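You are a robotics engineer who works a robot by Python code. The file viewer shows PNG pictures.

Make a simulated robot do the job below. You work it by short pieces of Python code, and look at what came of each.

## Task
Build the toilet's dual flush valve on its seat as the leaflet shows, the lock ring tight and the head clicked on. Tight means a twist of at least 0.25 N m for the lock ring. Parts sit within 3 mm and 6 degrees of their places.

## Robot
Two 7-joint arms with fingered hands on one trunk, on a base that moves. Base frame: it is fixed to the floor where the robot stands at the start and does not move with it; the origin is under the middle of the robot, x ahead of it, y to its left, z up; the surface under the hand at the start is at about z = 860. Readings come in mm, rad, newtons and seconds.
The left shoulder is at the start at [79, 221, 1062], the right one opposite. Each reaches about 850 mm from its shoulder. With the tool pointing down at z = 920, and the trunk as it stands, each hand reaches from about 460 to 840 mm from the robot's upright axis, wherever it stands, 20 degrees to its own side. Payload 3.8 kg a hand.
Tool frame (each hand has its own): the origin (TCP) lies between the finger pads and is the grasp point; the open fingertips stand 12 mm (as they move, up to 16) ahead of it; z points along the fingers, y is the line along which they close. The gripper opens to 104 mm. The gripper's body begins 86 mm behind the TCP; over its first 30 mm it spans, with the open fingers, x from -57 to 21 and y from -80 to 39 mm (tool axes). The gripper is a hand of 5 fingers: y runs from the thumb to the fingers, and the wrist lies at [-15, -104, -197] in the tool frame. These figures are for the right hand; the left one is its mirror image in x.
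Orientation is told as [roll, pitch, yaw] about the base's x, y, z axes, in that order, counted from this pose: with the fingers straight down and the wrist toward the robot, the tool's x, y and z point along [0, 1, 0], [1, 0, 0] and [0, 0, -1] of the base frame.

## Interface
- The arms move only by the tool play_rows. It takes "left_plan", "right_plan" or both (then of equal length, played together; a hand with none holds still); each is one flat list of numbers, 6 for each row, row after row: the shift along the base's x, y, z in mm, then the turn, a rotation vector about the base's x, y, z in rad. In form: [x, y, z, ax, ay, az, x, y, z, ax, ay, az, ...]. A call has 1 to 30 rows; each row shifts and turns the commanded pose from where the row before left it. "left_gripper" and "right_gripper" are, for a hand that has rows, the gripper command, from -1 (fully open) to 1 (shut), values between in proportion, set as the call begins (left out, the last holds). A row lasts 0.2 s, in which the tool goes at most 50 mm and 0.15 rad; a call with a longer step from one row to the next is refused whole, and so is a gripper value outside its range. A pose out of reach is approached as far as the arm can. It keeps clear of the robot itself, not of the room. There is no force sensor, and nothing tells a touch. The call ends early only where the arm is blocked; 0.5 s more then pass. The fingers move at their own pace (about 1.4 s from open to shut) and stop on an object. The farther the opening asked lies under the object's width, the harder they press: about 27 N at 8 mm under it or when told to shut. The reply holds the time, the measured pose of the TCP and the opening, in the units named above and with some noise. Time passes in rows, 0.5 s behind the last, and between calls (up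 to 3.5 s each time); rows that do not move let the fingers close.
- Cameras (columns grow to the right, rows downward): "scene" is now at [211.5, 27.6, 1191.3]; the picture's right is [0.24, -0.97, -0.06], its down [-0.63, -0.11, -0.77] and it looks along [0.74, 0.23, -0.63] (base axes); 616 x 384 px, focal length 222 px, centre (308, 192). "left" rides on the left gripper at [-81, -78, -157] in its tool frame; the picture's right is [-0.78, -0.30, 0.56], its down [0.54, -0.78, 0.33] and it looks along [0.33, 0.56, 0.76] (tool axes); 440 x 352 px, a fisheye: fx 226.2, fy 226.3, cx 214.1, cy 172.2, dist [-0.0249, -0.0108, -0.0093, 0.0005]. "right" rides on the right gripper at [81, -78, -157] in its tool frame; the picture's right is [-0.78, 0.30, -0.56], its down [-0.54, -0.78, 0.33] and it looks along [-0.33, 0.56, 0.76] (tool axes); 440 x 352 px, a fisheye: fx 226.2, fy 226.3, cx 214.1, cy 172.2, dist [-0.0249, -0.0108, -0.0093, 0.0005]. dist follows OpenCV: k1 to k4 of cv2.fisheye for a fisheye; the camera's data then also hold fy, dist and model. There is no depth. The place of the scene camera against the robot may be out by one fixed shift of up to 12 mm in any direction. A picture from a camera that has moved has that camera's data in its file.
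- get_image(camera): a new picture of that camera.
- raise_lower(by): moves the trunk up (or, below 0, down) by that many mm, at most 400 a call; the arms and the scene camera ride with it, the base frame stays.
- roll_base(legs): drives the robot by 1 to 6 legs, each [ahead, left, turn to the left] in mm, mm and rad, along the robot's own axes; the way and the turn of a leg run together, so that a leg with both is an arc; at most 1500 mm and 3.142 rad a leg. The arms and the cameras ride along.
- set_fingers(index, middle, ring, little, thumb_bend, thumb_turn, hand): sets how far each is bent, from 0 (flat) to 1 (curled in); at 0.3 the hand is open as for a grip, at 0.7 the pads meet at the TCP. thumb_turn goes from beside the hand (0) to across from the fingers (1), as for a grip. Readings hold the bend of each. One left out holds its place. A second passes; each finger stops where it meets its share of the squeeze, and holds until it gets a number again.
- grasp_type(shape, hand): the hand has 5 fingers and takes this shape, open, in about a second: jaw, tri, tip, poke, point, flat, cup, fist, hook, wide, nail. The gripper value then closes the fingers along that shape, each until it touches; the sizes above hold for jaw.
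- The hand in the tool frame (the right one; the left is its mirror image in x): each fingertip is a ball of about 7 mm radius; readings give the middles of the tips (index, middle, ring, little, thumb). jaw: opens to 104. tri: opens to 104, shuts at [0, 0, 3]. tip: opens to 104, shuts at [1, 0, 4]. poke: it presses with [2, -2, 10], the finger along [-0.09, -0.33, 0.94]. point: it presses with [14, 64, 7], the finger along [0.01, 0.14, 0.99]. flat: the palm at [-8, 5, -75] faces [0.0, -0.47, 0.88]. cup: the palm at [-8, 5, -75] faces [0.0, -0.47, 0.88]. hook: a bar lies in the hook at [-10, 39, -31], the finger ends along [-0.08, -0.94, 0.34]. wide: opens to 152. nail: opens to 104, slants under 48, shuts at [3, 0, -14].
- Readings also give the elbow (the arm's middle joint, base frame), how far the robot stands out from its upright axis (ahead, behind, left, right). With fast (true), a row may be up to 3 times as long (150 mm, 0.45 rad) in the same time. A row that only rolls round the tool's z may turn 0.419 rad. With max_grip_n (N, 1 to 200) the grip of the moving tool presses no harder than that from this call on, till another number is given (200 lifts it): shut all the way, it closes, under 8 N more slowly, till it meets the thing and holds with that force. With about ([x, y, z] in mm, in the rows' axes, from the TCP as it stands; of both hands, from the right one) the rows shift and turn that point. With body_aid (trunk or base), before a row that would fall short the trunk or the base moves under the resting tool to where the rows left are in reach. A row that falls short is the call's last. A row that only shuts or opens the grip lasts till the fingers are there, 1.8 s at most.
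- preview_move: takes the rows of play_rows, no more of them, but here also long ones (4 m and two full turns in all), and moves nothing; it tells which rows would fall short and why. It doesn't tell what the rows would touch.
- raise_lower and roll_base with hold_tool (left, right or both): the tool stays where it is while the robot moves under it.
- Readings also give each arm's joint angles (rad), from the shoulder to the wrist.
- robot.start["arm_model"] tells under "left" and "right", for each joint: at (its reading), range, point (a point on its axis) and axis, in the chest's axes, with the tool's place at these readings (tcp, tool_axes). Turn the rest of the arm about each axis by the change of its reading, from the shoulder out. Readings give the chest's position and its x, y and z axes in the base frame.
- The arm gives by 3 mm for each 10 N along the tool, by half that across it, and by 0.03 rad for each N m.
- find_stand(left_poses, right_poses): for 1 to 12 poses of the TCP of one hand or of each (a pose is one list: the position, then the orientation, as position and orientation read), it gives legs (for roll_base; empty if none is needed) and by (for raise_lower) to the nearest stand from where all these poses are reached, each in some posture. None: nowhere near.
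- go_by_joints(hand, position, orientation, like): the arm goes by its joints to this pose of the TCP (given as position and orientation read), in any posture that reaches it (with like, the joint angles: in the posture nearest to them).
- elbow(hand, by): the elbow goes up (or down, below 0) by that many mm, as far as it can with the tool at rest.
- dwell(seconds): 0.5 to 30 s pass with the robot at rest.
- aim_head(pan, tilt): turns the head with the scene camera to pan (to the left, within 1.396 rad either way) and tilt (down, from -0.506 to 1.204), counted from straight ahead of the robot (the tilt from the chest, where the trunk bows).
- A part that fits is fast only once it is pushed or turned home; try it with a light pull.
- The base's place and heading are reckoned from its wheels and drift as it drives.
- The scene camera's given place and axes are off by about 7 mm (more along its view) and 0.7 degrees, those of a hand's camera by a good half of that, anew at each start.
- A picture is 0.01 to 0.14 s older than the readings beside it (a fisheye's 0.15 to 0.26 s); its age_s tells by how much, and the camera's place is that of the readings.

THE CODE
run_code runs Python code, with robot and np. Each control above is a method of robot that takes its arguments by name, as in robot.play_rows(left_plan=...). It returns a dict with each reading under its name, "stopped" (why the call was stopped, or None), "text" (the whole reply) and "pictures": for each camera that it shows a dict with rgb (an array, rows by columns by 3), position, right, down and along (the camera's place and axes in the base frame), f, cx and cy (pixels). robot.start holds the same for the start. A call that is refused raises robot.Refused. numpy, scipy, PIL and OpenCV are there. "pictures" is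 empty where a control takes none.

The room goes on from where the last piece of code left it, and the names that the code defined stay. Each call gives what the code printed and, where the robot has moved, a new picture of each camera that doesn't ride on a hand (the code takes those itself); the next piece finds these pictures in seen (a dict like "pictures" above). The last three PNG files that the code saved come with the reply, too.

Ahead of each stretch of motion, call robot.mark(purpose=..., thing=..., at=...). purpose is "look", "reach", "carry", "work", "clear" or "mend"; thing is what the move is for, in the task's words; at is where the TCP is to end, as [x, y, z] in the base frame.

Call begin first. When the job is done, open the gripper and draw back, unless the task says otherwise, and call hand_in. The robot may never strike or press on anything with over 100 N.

Request:
begin()

```text
The code runs in /workdir/runs/start0.
clock: 0.0
left_position: [538.1, 235.6, 1187.9]
left_orientation: [-0.002, 0.0, 0.0]
left_opening: 103.5
left_shape: jaw
left_bend: [0.3, 0.3, 0.3, 0.3, 0.3, 0.97]
left_fingertips: [[-6.0, 58.1, 3.3], [10.7, 59.1, 3.9], [27.8, 59.7, -0.4], [42.5, 56.8, -18.7], [1.0, -58.9, 2.5]]
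left_joint angles: [1.995, 0.737, -0.777, 1.574, 1.196, -2.011, 0.613]
left_elbow: [302.5, 403.0, 1121.0]
right_position: [557.1, -146.8, 1139.1]
right_orientation: [0.0, 0.0, -0.001]
right_opening: 103.5
right_shape: jaw
right_bend: [0.3, 0.3, 0.3, 0.3, 0.3, 0.97]
right_fingertips: [[6.1, 57.8, 2.4], [-11.1, 58.2, 3.5], [-28.2, 59.2, -0.3], [-42.8, 57.0, -18.8], [-0.7, -59.1, 2.3]]
right_joint angles: [1.957, 0.611, -0.909, 1.635, -1.983, 1.922, -2.328]
right_elbow: [327.8, -370.2, 1112.4]
trunk travel left (down, up): [-150.0, 306.0]
robot x, y, heading: [-1.5, -1.2, -0.006]
stands out: [634.0, 330.0, 482.0, 449.0]
chest position: [42.0, -0.5, 1071.5]
chest axes: [[0.97, 0.0, -0.2431], [0.0, 1.0, 0.0], [0.2431, 0.0, 0.97]]
head pan, tilt: [0.253, 0.45]
at 0 s; pictures: scene
```

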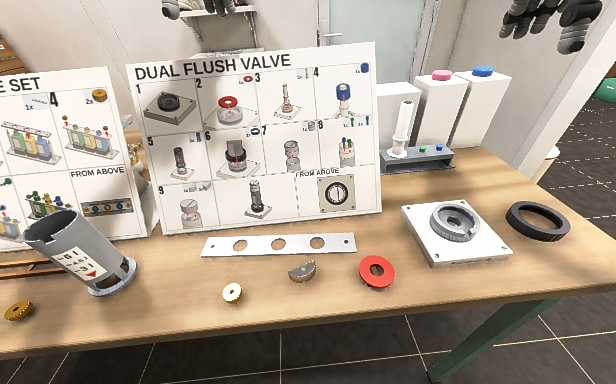

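```python
from PIL import Image
import cv2
print(robot.start.keys())
for k,v in robot.start.items():
    if k not in ('pictures','text'): print(k, v)
P={}
for c in ['scene','left','right']:
    r=robot.get_image(camera=c)
    p=r['pictures'][c]; P[c]=p
    print(c,{k:v for k,v in p.items() if k!='rgb'})
def save(name,img,s=1,box=None):
    im=Image.fromarray(np.asarray(img).astype(np.uint8))
    if box: im=im.crop(box)
    if s!=1: im=im.resize((int(im.width*s),int(im.height*s)),Image.BICUBIC)
    im.save(name)
save('a.png',P['scene']['rgb'],5,(120,35,390,240))
save('b.png',P['left']['rgb'],2)
save('c.png',P['right']['rgb'],2)
```

```text
dict_keys(['stopped', 'text', 'clock', 'left_position', 'left_orientation', 'left_opening', 'left_shape', 'left_bend', 'left_fingertips', 'left_joint angles', 'left_elbow', 'right_position', 'right_orientation', 'right_opening', 'right_shape', 'right_bend', 'right_fingertips', 'right_joint angles', 'right_elbow', 'trunk travel left (down, up)', 'robot x, y, heading', 'stands out', 'chest position', 'chest axes', 'head pan, tilt', 'pictures', 'arm_model'])
stopped None
clock 0.0
left_position [538.1, 235.6, 1187.9]
left_orientation [-0.002, 0.0, 0.0]
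left_opening 103.5
left_shape jaw
left_bend [0.3, 0.3, 0.3, 0.3, 0.3, 0.97]
left_fingertips [[-6.0, 58.1, 3.3], [10.7, 59.1, 3.9], [27.8, 59.7, -0.4], [42.5, 56.8, -18.7], [1.0, -58.9, 2.5]]
left_joint angles [1.995, 0.737, -0.777, 1.574, 1.196, -2.011, 0.613]
left_elbow [302.5, 403.0, 1121.0]
right_position [557.1, -146.8, 1139.1]
right_orientation [0.0, 0.0, -0.001]
right_opening 103.5
right_shape jaw
right_bend [0.3, 0.3, 0.3, 0.3, 0.3, 0.97]
right_fingertips [[6.1, 57.8, 2.4], [-11.1, 58.2, 3.5], [-28.2, 59.2, -0.3], [-42.8, 57.0, -18.8], [-0.7, -59.1, 2.3]]
right_joint angles [1.957, 0.611, -0.909, 1.635, -1.983, 1.922, -2.328]
right_elbow [327.8, -370.2, 1112.4]
trunk travel left (down, up) [-150.0, 306.0]
robot x, y, heading [-1.5, -1.2, -0.006]
stands out [634.0, 330.0, 482.0, 449.0]
chest position [42.0, -0.5, 1071.5]
chest axes [[0.97, 0.0, -0.2431], [0.0, 1.0, 0.0], [0.2431, 0.0, 0.97]]
head pan, tilt [0.253, 0.45]
arm_model {'left': {'at': [1.99439, 0.7374, -0.77702, 1.57376, 1.19555, -2.0101, 0.61348], 'range': [[-1.15192, 2.96706], [-0.40143, 2.56563], [-2.56563, 2.56563], [0.03491, 2.51327], [-2.86234, 2.86234], [-2.00713, 2.00713], [-3.00197, 3.00197]], 'point': [[39.6, 152.1, 0.2], [39.6, 221.1, 0.2], [98.7, 280.0, 26.9], [240.6, 402.1, 114.1], [274.7, 367.2, 211.6], [304.7, 251.0, 399.6], [347.5, 251.0, 365.0]], 'axis': [[0.0, -1.0, 0.0], [-0.4113, 0.0, 0.9115], [-0.6747, -0.6723, -0.3045], [0.7254, -0.5278, -0.4419], [-0.1344, 0.521, -0.8429], [-0.3622, -0.8176, -0.4476], [-0.7776, 0.0003, 0.6288]], 'slides': [False, False, False, False, False, False, False], 'tcp': [453.9, 236.0, 233.6], 'tool_axes': [[0.0004, 1.0, -0.0001], [0.9701, -0.0003, 0.2426], [0.2426, -0.0002, -0.9701]]}, 'right': {'at': [1.95582, 0.60999, -0.90914, 1.6352, -1.98182, 1.92143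, -2.32862], 'range': [[-1.15192, 2.96706], [-0.40143, 2.56563], [-2.56563, 2.56563], [0.03491, 2.51327], [-2.86234, 2.86234], [-2.00713, 2.00713], [-3.00197, 3.00197]], 'point': [[39.6, -152.1, 0.2], [39.6, -221.1, 0.2], [106.1, -271.3, 27.2], [266.9, -369.3, 112.0], [304.3, -313.4, 197.9], [335.2, -161.2, 358.0], [378.0, -161.2, 323.4]], 'axis': [[0.0, -1.0, 0.0], [0.3759, 0.0, -0.9267], [0.7595, -0.5729, 0.3081], [-0.6227, -0.5036, 0.5989], [0.1387, 0.6822, 0.7179], [-0.4571, 0.6872, -0.5647], [0.7775, 0.0003, -0.6289]], 'slides': [False, False, False, False, False, False, False], 'tcp': [484.3, -146.2, 191.9], 'tool_axes': [[-0.0003, 1.0, 0.0], [0.9702, 0.0003, 0.2424], [0.2424, 0.0001, -0.9702]]}}
scene {'position': array([ 211.5,   27.6, 1191.3]), 'right': array([ 0.2434, -0.968 , -0.061 ]), 'down': array([-0.627 , -0.1091, -0.7714]), 'along': array([ 0.74  ,  0.226 , -0.6335]), 'f': 222.2, 'cx': 308.0, 'cy': 192.0, 'age_s': 0.053}
left {'position': array([ 459.8,  154.9, 1344.4]), 'right': array([-0.2974, -0.7762, -0.5559]), 'down': array([-0.7763,  0.5356, -0.3324]), 'along': array([ 0.5558,  0.3327, -0.7618]), 'f': 226.2, 'cx': 214.1, 'cy': 172.2, 'fy': 226.3, 'dist': array([-0.0249, -0.0108, -0.0093,  0.0005]), 'model': 'fisheye', 'age_s': 0.205}
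right {'position': array([ 478.7,  -65.2, 1297.4]), 'right': array([ 0.2962, -0.7762,  0.5567]), 'down': array([-0.7776, -0.5343, -0.3314]), 'along': array([ 0.5547, -0.3348, -0.7617]), 'f': 226.2, 'cx': 214.1, 'cy': 172.2, 'fy': 226.3, 'dist': array([-0.0249, -0.0108, -0.0093,  0.0005]), 'model': 'fisheye', 'age_s': 0.234}
at 0 s; pictures: a.png, b.png, c.png
```

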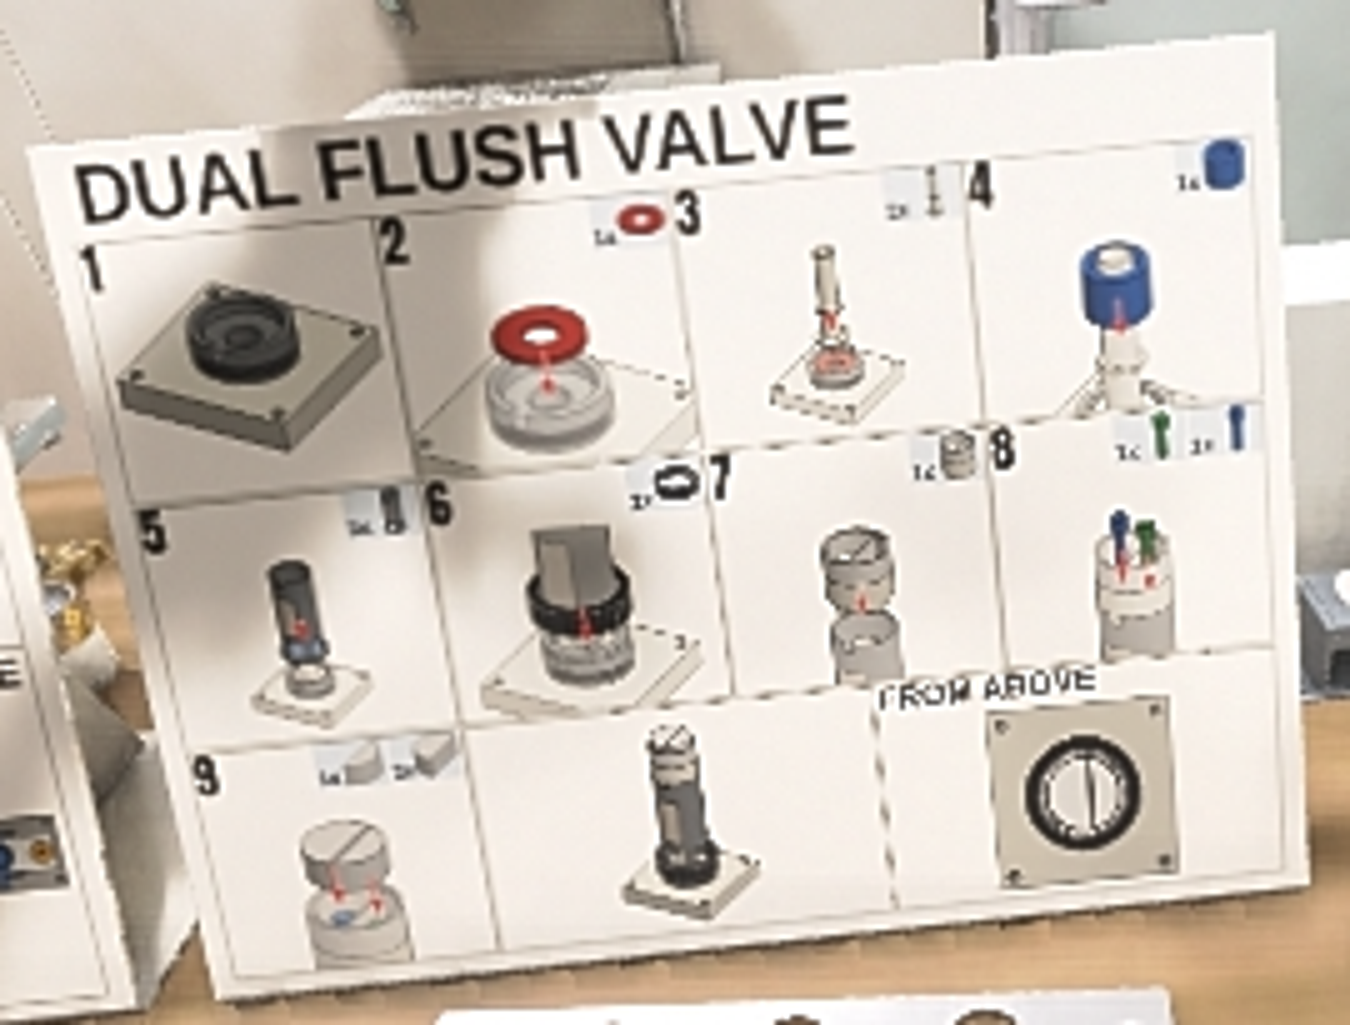

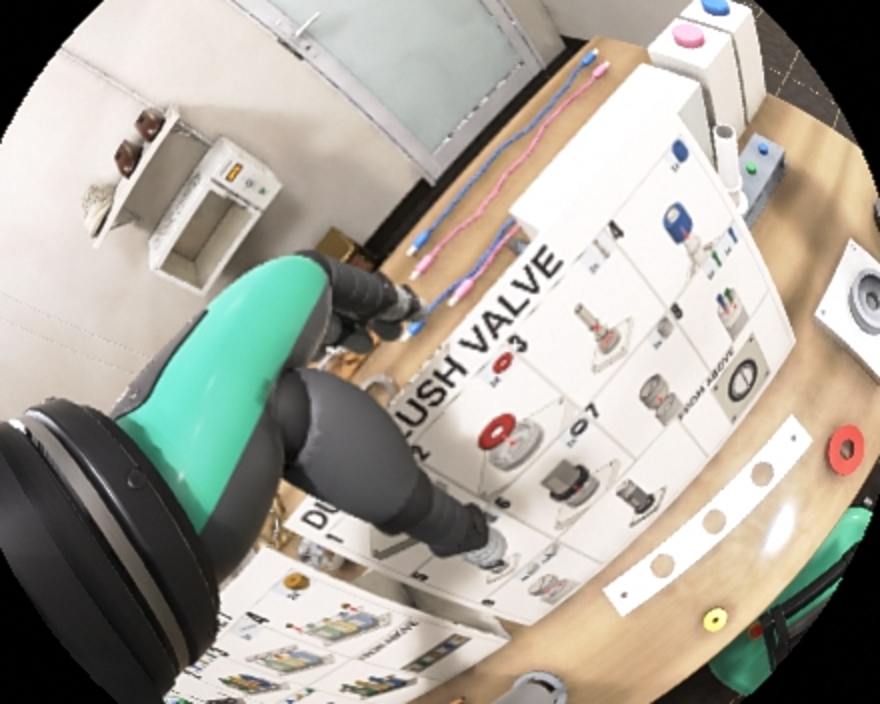

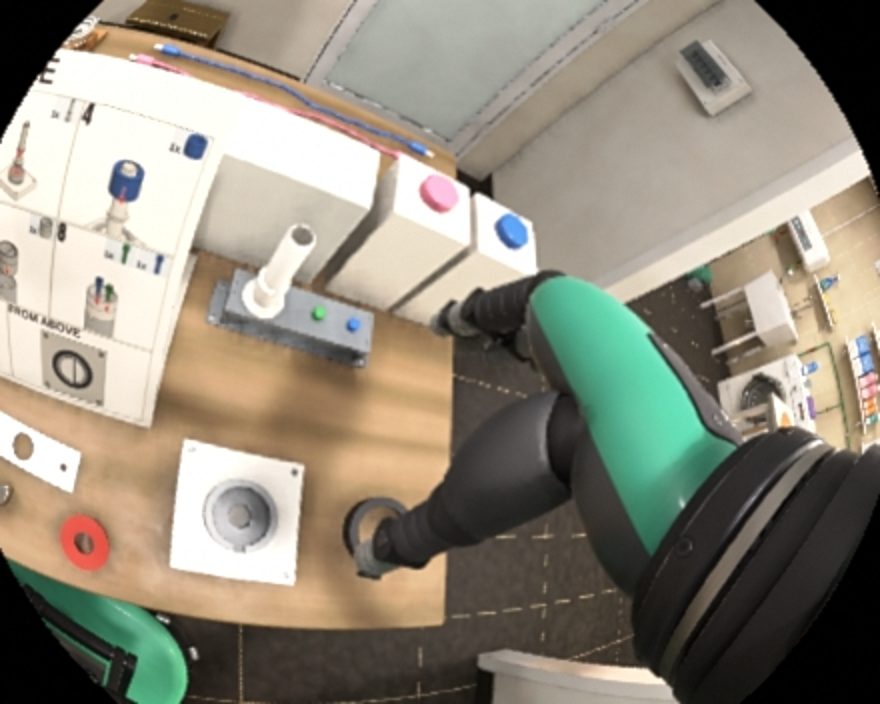

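```python
S0=P['scene']
save('a.png',S0['rgb'],4,(330,60,616,300))
robot.mark(purpose='look',thing='the valve parts on the table',at=[538,236,1188])
r=robot.aim_head(pan=0.95,tilt=0.55)
print(r['text'])
S1=robot.get_image(camera='scene')['pictures']['scene']
save('b.png',S1['rgb'],2.5)
```

```text
clock: 1.5
left_position: [538.1, 235.6, 1187.9]
left_orientation: [-0.002, 0.0, 0.0]
left_opening: 103.5
left_shape: jaw
left_bend: [0.3, 0.3, 0.3, 0.3, 0.3, 0.97]
left_fingertips: [[-6.0, 58.1, 3.3], [10.7, 59.1, 3.9], [27.8, 59.7, -0.4], [42.5, 56.8, -18.7], [1.0, -58.9, 2.5]]
left_joint angles: [1.995, 0.737, -0.777, 1.574, 1.196, -2.011, 0.613]
left_elbow: [302.5, 403.0, 1121.0]
right_position: [557.1, -146.8, 1139.2]
right_orientation: [0.0, 0.0, -0.001]
right_opening: 103.5
right_shape: jaw
right_bend: [0.3, 0.3, 0.3, 0.3, 0.3, 0.97]
right_fingertips: [[6.1, 57.8, 2.4], [-11.1, 58.2, 3.5], [-28.2, 59.2, -0.3], [-42.8, 57.0, -18.8], [-0.7, -59.1, 2.3]]
right_joint angles: [1.957, 0.611, -0.909, 1.635, -1.983, 1.922, -2.328]
right_elbow: [327.8, -370.2, 1112.4]
trunk travel left (down, up): [-150.0, 306.0]
robot x, y, heading: [-1.5, -1.2, -0.006]
stands out: [634.0, 330.0, 482.0, 449.0]
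chest position: [41.9, -0.5, 1071.5]
chest axes: [[0.97, 0.0, -0.243], [0.0, 1.0, 0.0], [0.243, 0.0, 0.97]]
head pan, tilt: [0.949, 0.55]
at 1 s; pictures: scene, a.png, b.png
```

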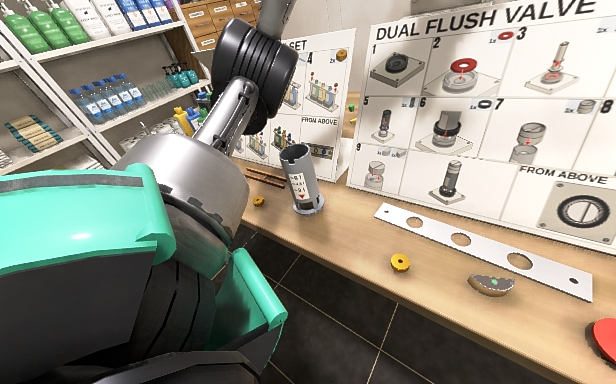

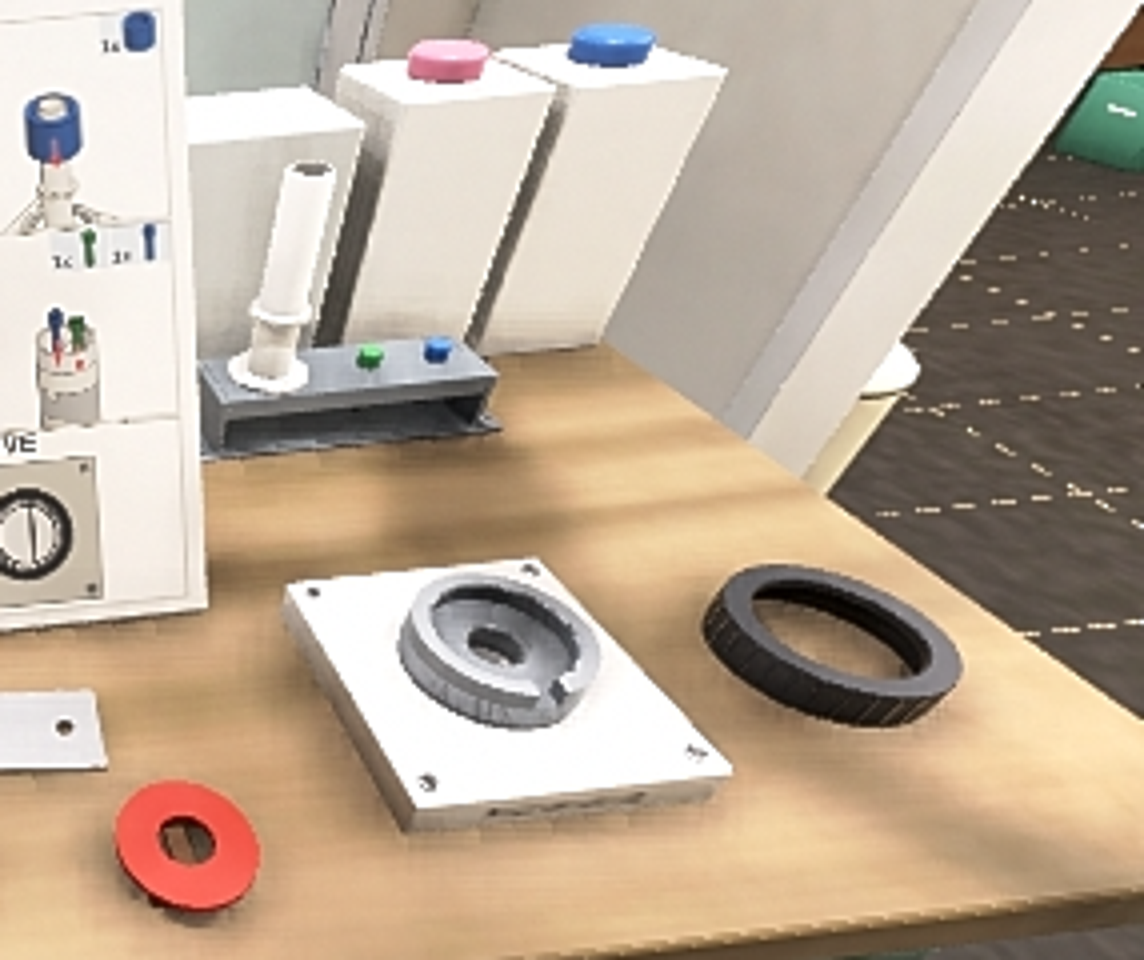

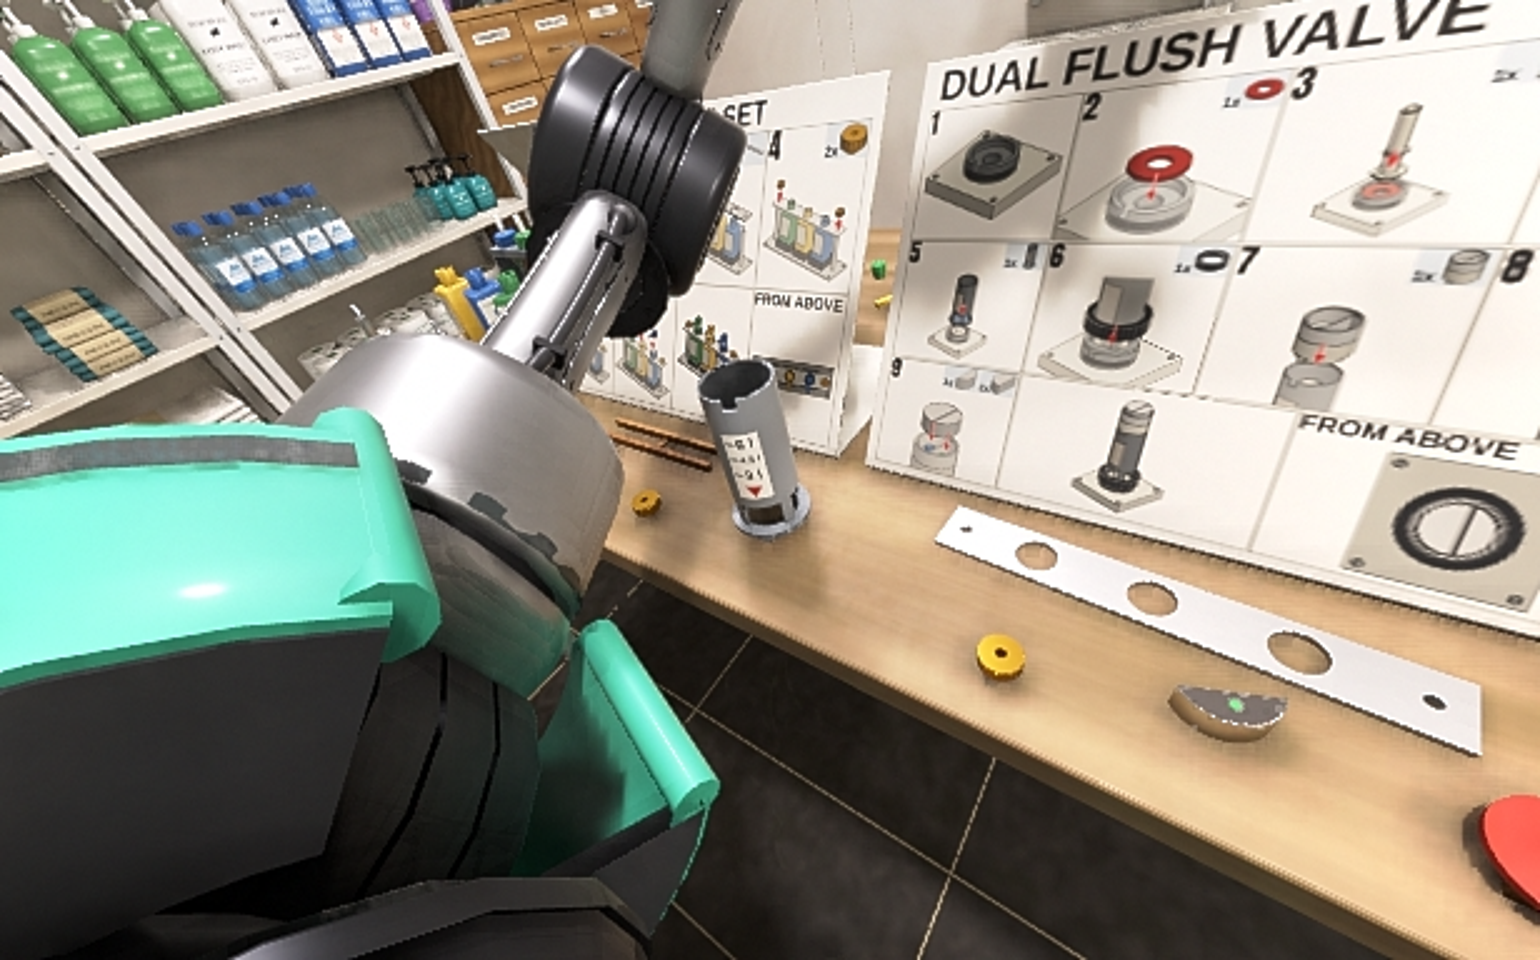

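```python
from scipy.spatial.transform import Rotation as Rot
def ray(p,u,v):
    if p.get('model')=='fisheye':
        K=np.array([[p['f'],0,p['cx']],[0,p['fy'],p['cy']],[0,0,1]])
        x=(u-p['cx'])/p['f']; y=(v-p['cy'])/p['fy']
        td=np.hypot(x,y); k=p['dist']; t=td
        for _ in range(20):
            f=t*(1+k[0]*t**2+k[1]*t**4+k[2]*t**6+k[3]*t**8)-td
            df=1+3*k[0]*t**2+5*k[1]*t**4+7*k[2]*t**6+9*k[3]*t**8
            t-=f/df
        s=np.sin(t)/max(td,1e-9); c=np.array([x*s,y*s,np.cos(t)])
    else:
        c=np.array([(u-p['cx'])/p['f'],(v-p['cy'])/p['f'],1.])
    d=c[0]*np.array(p['right'])+c[1]*np.array(p['down'])+c[2]*np.array(p['along'])
    return d/np.linalg.norm(d)
def onz(p,u,v,z):
    d=ray(p,u,v); o=np.array(p['position']); return o+d*(z-o[2])/d[2]
def proj(p,X):
    X=np.atleast_2d(X)-np.array(p['position'])
    c=np.stack([X@np.array(p['right']),X@np.array(p['down']),X@np.array(p['along'])],1)
    if p.get('model')=='fisheye':
        r=np.hypot(c[:,0],c[:,1]); t=np.arctan2(r,c[:,2]); k=p['dist']
        td=t*(1+k[0]*t**2+k[1]*t**4+k[2]*t**6+k[3]*t**8)
        s=td/np.maximum(r,1e-9)
        return np.stack([p['cx']+p['f']*c[:,0]*s,p['cy']+p['fy']*c[:,1]*s],1)
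    return np.stack([p['cx']+p['f']*c[:,0]/c[:,2],p['cy']+p['f']*c[:,1]/c[:,2]],1)
def tri(obs):
    A=np.zeros((3,3));b=np.zeros(3)
    for p,u,v in obs:
        d=ray(p,u,v);M=np.eye(3)-np.outer(d,d);A+=M;b+=M@np.array(p['position'])
    X=np.linalg.solve(A,b)
    return X,[np.round(proj(p,X)[0]-[u,v],1) for p,u,v in obs]
np.set_printoptions(precision=2,suppress=True,linewidth=160)
for n,(u,v,z) in dict(seal=(377,271,865),seat=(455,218,895),ring=(538,217,875),btn=(302,269,872),housing=(112,275,862),tube=(397,152,900),edge1=(0,352,860),edge2=(616,280,860),corner=(481,146,860),nut=(232,292,868)).items():
    print(n,onz(S0,u,v,z))
print(tri([(S0,377,271),(P['right'],42.5,271.5),(P['left'],423,225)]))
r=robot.aim_head(pan=-0.8,tilt=0.55)
S2=robot.get_image(camera='scene')['pictures']['scene']
save('b.png',S2['rgb'],2.5)
```

```text
seal [420.18 -12.32 865.  ]
seat [ 532.44 -138.04  895.  ]
ring [ 583.5  -290.65  875.  ]
btn [394.79 103.71 872.  ]
housing [321.95 421.89 862.  ]
tube [744.84 -52.14 900.  ]
edge1 [196.84 474.34 860.  ]
edge2 [ 479.85 -347.54  860.  ]
corner [ 884.72 -293.39  860.  ]
nut [337.67 198.71 868.  ]
(array([409.58, -14.16, 880.09]), [array([2.5, 1. ]), array([-1.3, -1.8]), array([0.1, 0.3])])
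at 4 s; pictures: scene, b.png
```

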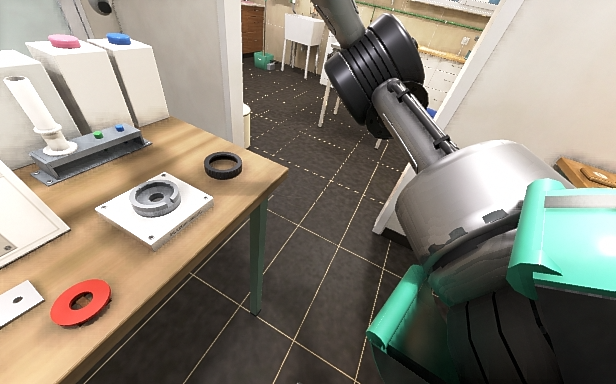

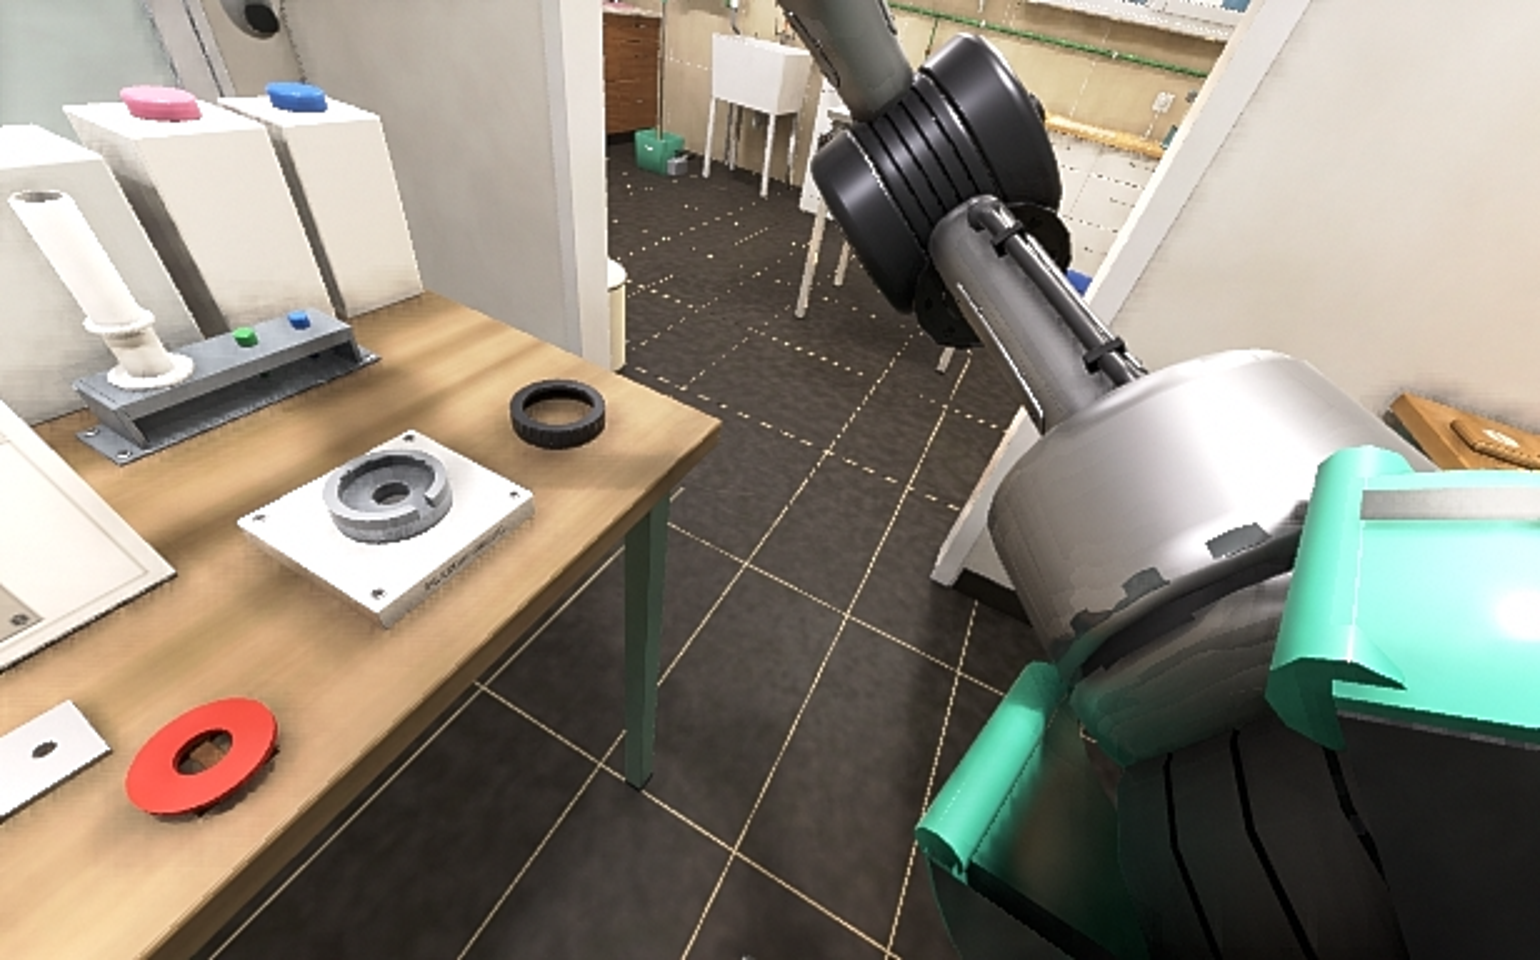

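```python
for n,(p,u,v,z) in dict(wall=(S2,378,234,0),leg=(S2,256,315,0),corner=(S2,288,169,860),edge=(S2,55,384,860),edgeL=(S1,242,218,860),edgeL2=(S1,560,384,860),lfR=(S0,381,213,860),lfL=(S0,163,235,860),lf2=(S1,335,182,860),shelf=(S1,30,200,400)).items():
    print(n,onz(p,u,v,z))
print('leaflet TR',tri([(S0,375,42),(P['right'],119,47)]))
print('tube top',tri([(S0,407,102),(P['right'],151,118),(P['left'],362,66),(S2,17,80)]))
print('green',tri([(S0,422.5,148),(P['right'],159.5,156.5),(P['left'],375.5,84),(S2,98.5,134)]))
print('blue',tri([(S0,439.5,146.5),(P['right'],176.5,162.5),(P['left'],382,74),(S2,119.5,127.5)]))
for nm,a,b,c in [('NL',(437,255.5),(88,281),(151,237.5)),('NR',(503.5,248),(143.5,287.5),(205.5,197.5)),('FL',(408.5,208),(96,224.5),(104,207)),('FR',(462.5,202),(147,236),(164.5,175))]:
    print(nm,tri([(S0,*a),(P['right'],*b),(S2,*c)]))
save('a.png',P['right']['rgb'],6,(20,190,240,310))
save('b.png',S1['rgb'],5,(350,0,616,250))
```

```text
wall [  382.53 -1303.67     0.  ]
leg [ 505.27 -335.78    0.  ]
corner [ 496.33 -402.79  860.  ]
edge [345.13  35.63 860.  ]
edgeL [196.64 499.24 860.  ]
edgeL2 [345.68  13.47 860.  ]
lfR [558.43 -19.07 860.  ]
lfL [416.54 400.64 860.  ]
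lf2 [419.58 431.72 860.  ]
shelf [-1100.    2820.93   400.  ]
leaflet TR (array([ 660.45,   24.44, 1140.16]), [array([3.5, 2.4]), array([-2.9, -5. ])])
tube top (array([ 688.69,  -46.79, 1035.89]), [array([2. , 2.5]), array([-4.2, -5.4]), array([0.5, 1.6]), array([ 4.6, -3.9])])
green (array([ 706.53, -101.89,  930.73]), [array([1.3, 1.9]), array([-2.4, -3.3]), array([0.4, 1.1]), array([ 2. , -2.8])])
blue (array([ 715.35, -137.42,  932.92]), [array([1.2, 1.6]), array([-2., -3.]), array([0.4, 1.4]), array([ 1.8, -2.9])])
NL (array([441.09, -93.59, 897.34]), [array([0.2, 1.4]), array([-2.4, -1.4]), array([ 2.7, -2.8])])
NR (array([ 475.48, -189.36,  897.01]), [array([-0.4,  0.9]), array([-1.8, -0.8]), array([ 1.7, -1.9])])
FL (array([537.7 , -63.06, 897.34]), [array([0.5, 1.5]), array([-3.3, -2.1]), array([ 3.8, -3.1])])
FR (array([ 565.98, -156.41,  901.59]), [array([0.5, 1.7]), array([-1.9, -1.3]), array([ 1. , -2.2])])
at 4 s; pictures: a.png, b.png
```

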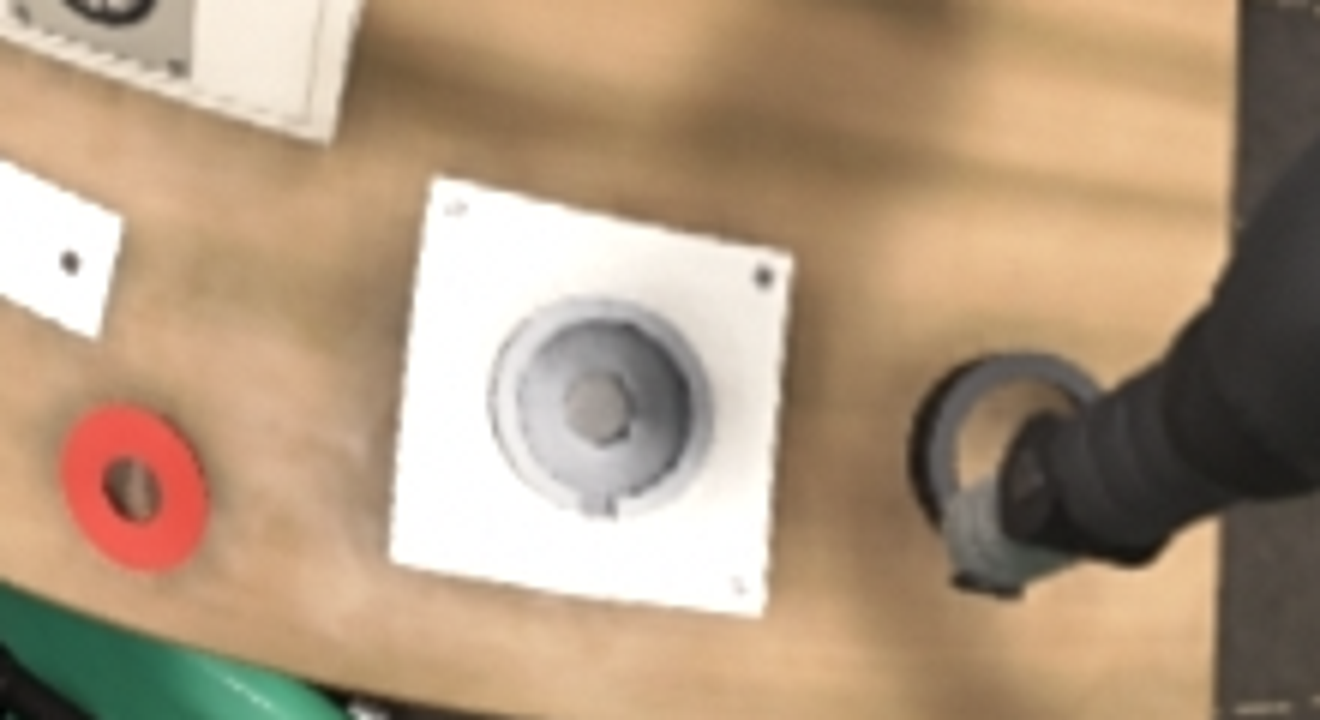

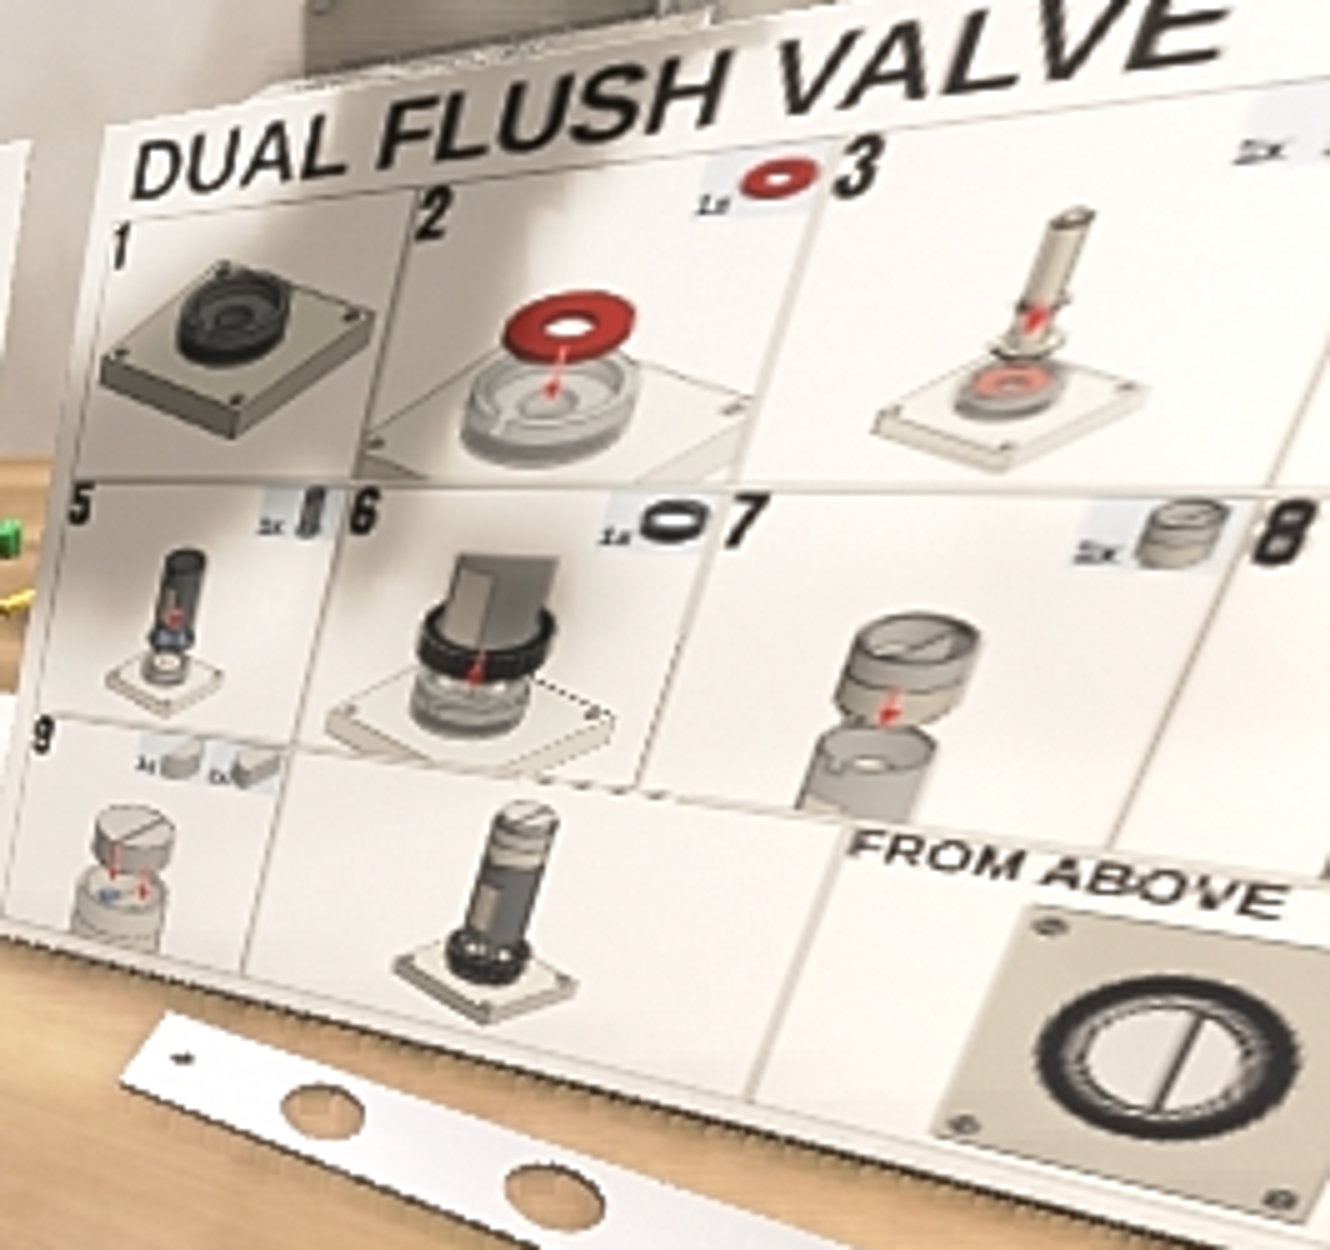

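```python
LOG=[]   # all pictures with readings
def snap(c,tag=''):
    r=robot.get_image(camera=c); p=dict(r['pictures'][c]); p['cam']=c; p['tag']=tag
    p['rd']={k:v for k,v in r.items() if k not in('pictures','text')}
    LOG.append(p); p['id']=len(LOG)-1
    return p
r=robot.get_image(camera='scene'); print(r.keys())
def leg_to(cur,goal):
    x,y,h=cur; X,Y,H=goal; th=H-h
    d=np.array([[np.cos(h),np.sin(h)],[-np.sin(h),np.cos(h)]])@np.array([X-x,Y-y])
    if abs(th)>1e-4:
        M=np.array([[np.sin(th),-(1-np.cos(th))],[1-np.cos(th),np.sin(th)]])/th
        d=np.linalg.solve(M,d)
    return [float(d[0]),float(d[1]),float(th)]
L=leg_to([-1.5,-1.2,-0.006],[-62,-159,0.32]); print(L)
robot.mark(purpose='reach',thing='the seal',at=[410,-14,880])
r=robot.roll_base(legs=[L]); print(r['text'])
robot.mark(purpose='look',thing='the float, the head and the second button')
r=robot.aim_head(pan=0.85,tilt=0.4)
S3=snap('scene'); save('a.png',S3['rgb'],2.5)
L3=snap('left'); save('b.png',L3['rgb'],2)
R3=snap('right'); save('c.png',R3['rgb'],2)
```

```text
dict_keys(['stopped', 'text', 'taken', 'pictures'])
[-84.80387238925138, -147.04995599504213, 0.326]
clock: 5.7
left_position: [371.9, 232.1, 1188.3]
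left_orientation: [0.0, 0.0, 0.327]
left_opening: 103.5
left_shape: jaw
left_bend: [0.3, 0.3, 0.3, 0.3, 0.3, 0.97]
left_fingertips: [[-6.0, 58.1, 3.3], [10.7, 59.1, 3.9], [27.8, 59.7, -0.4], [42.5, 56.8, -18.7], [1.0, -58.9, 2.5]]
left_joint angles: [1.995, 0.737, -0.777, 1.573, 1.196, -2.011, 0.613]
left_elbow: [96.2, 313.7, 1125.7]
right_position: [513.1, -123.2, 1139.5]
right_orientation: [0.0, 0.002, 0.327]
right_opening: 103.5
right_shape: jaw
right_bend: [0.3, 0.3, 0.3, 0.3, 0.3, 0.97]
right_fingertips: [[6.1, 57.8, 2.4], [-11.1, 58.2, 3.5], [-28.2, 59.2, -0.3], [-42.8, 57.0, -18.8], [-0.7, -59.1, 2.3]]
right_joint angles: [1.957, 0.609, -0.909, 1.635, -1.981, 1.922, -2.328]
right_elbow: [366.0, -407.7, 1115.4]
trunk travel left (down, up): [-150.0, 306.0]
robot x, y, heading: [-64.5, -160.4, 0.326]
stands out: [633.0, 388.0, 481.0, 449.0]
chest position: [-24.2, -149.4, 1071.8]
chest axes: [[0.919, 0.3109, -0.2425], [-0.3203, 0.9473, 0.0006], [0.2299, 0.0771, 0.9701]]
head pan, tilt: [-0.798, 0.55]
at 8 s; pictures: scene, a.png, b.png, c.png
```

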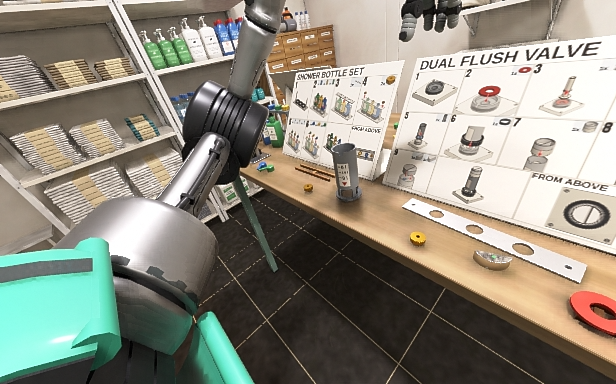

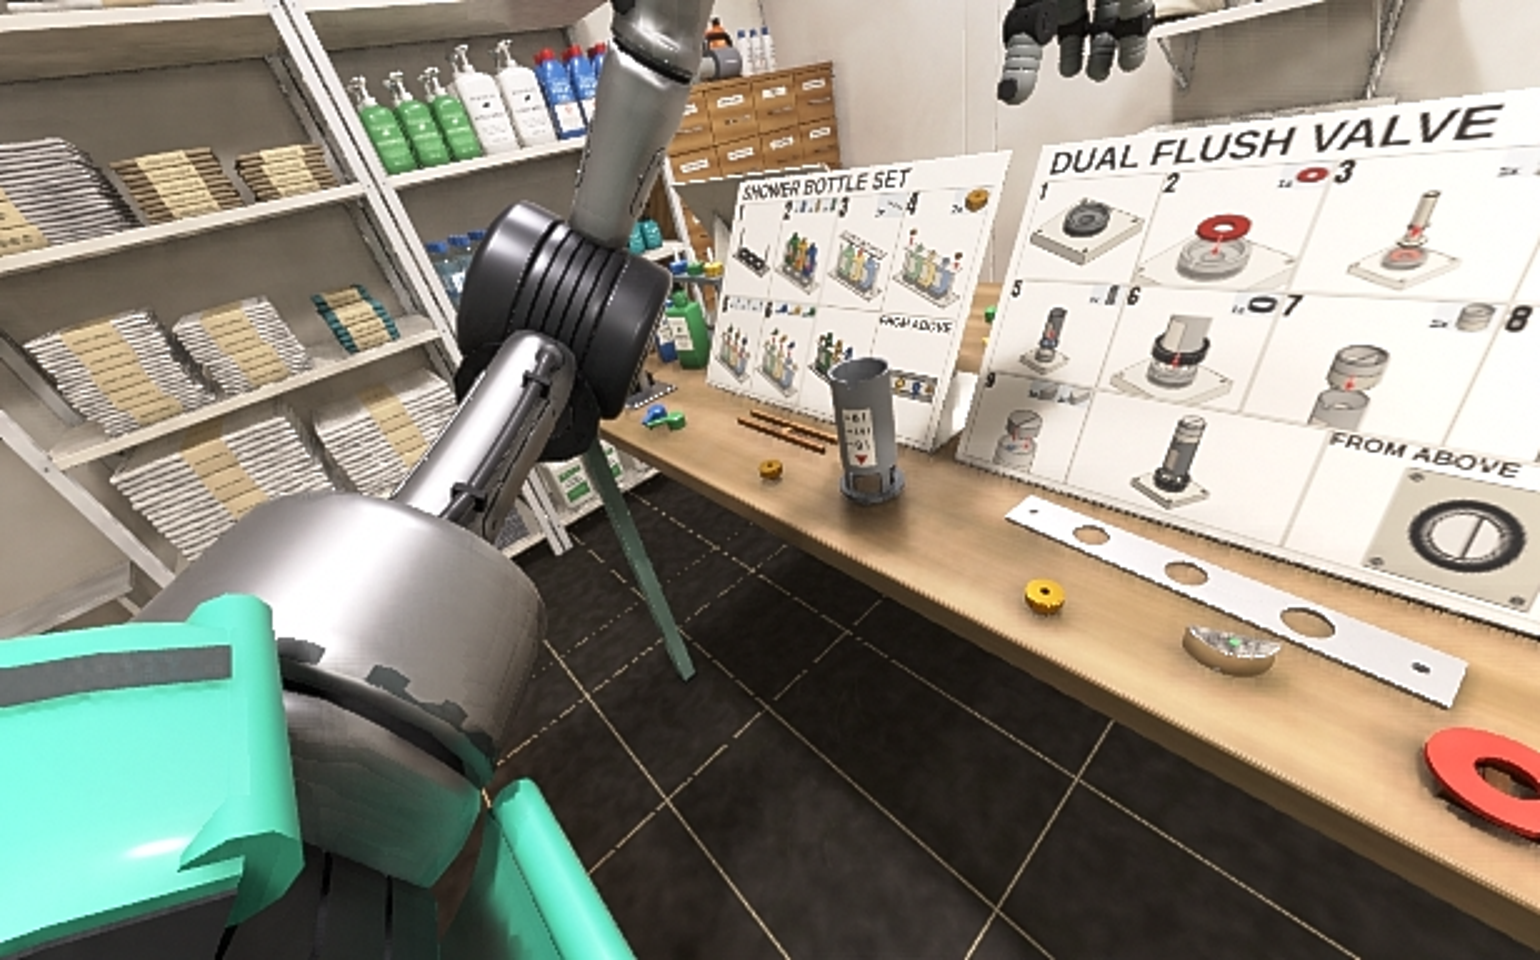

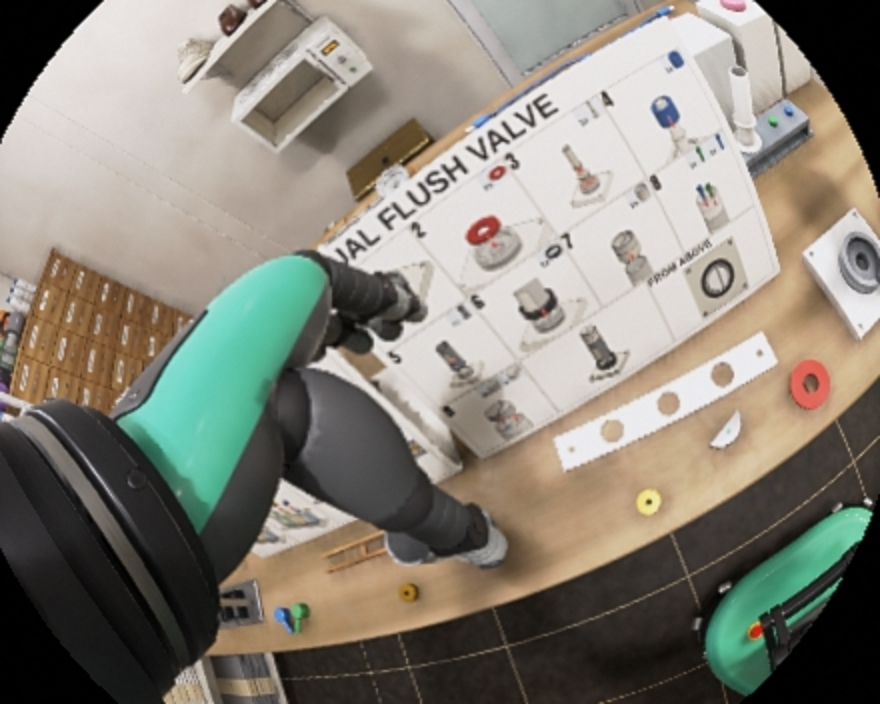

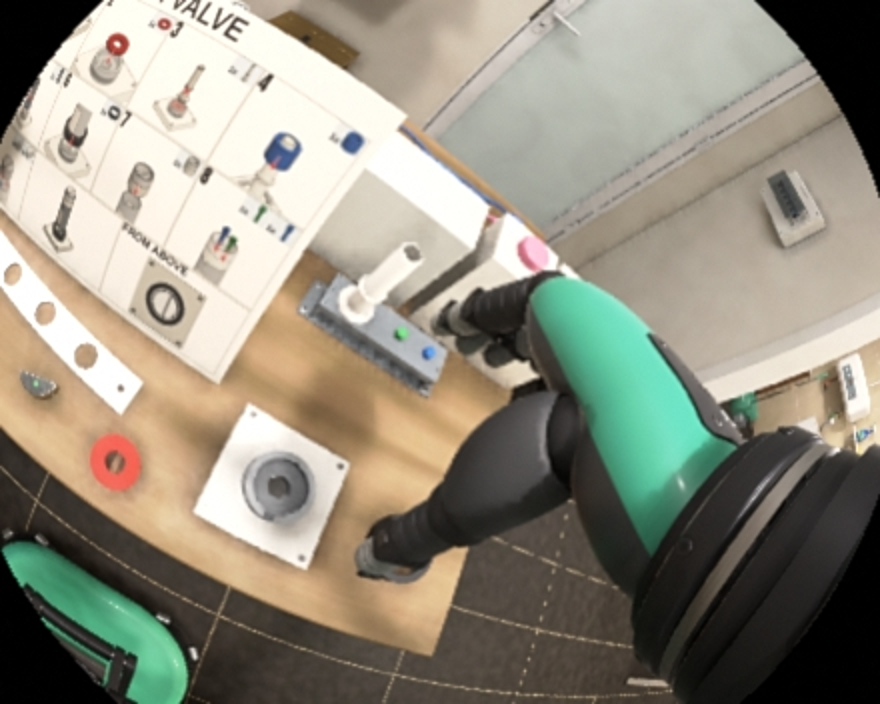

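```python
save('a.png',P['left']['rgb'],6,(110,90,300,310))
save('b.png',S3['rgb'],8,(235,80,415,215))
save('c.png',S0['rgb'],7,(0,110,190,330))
```

```text
at 8 s; pictures: a.png, b.png, c.png
```

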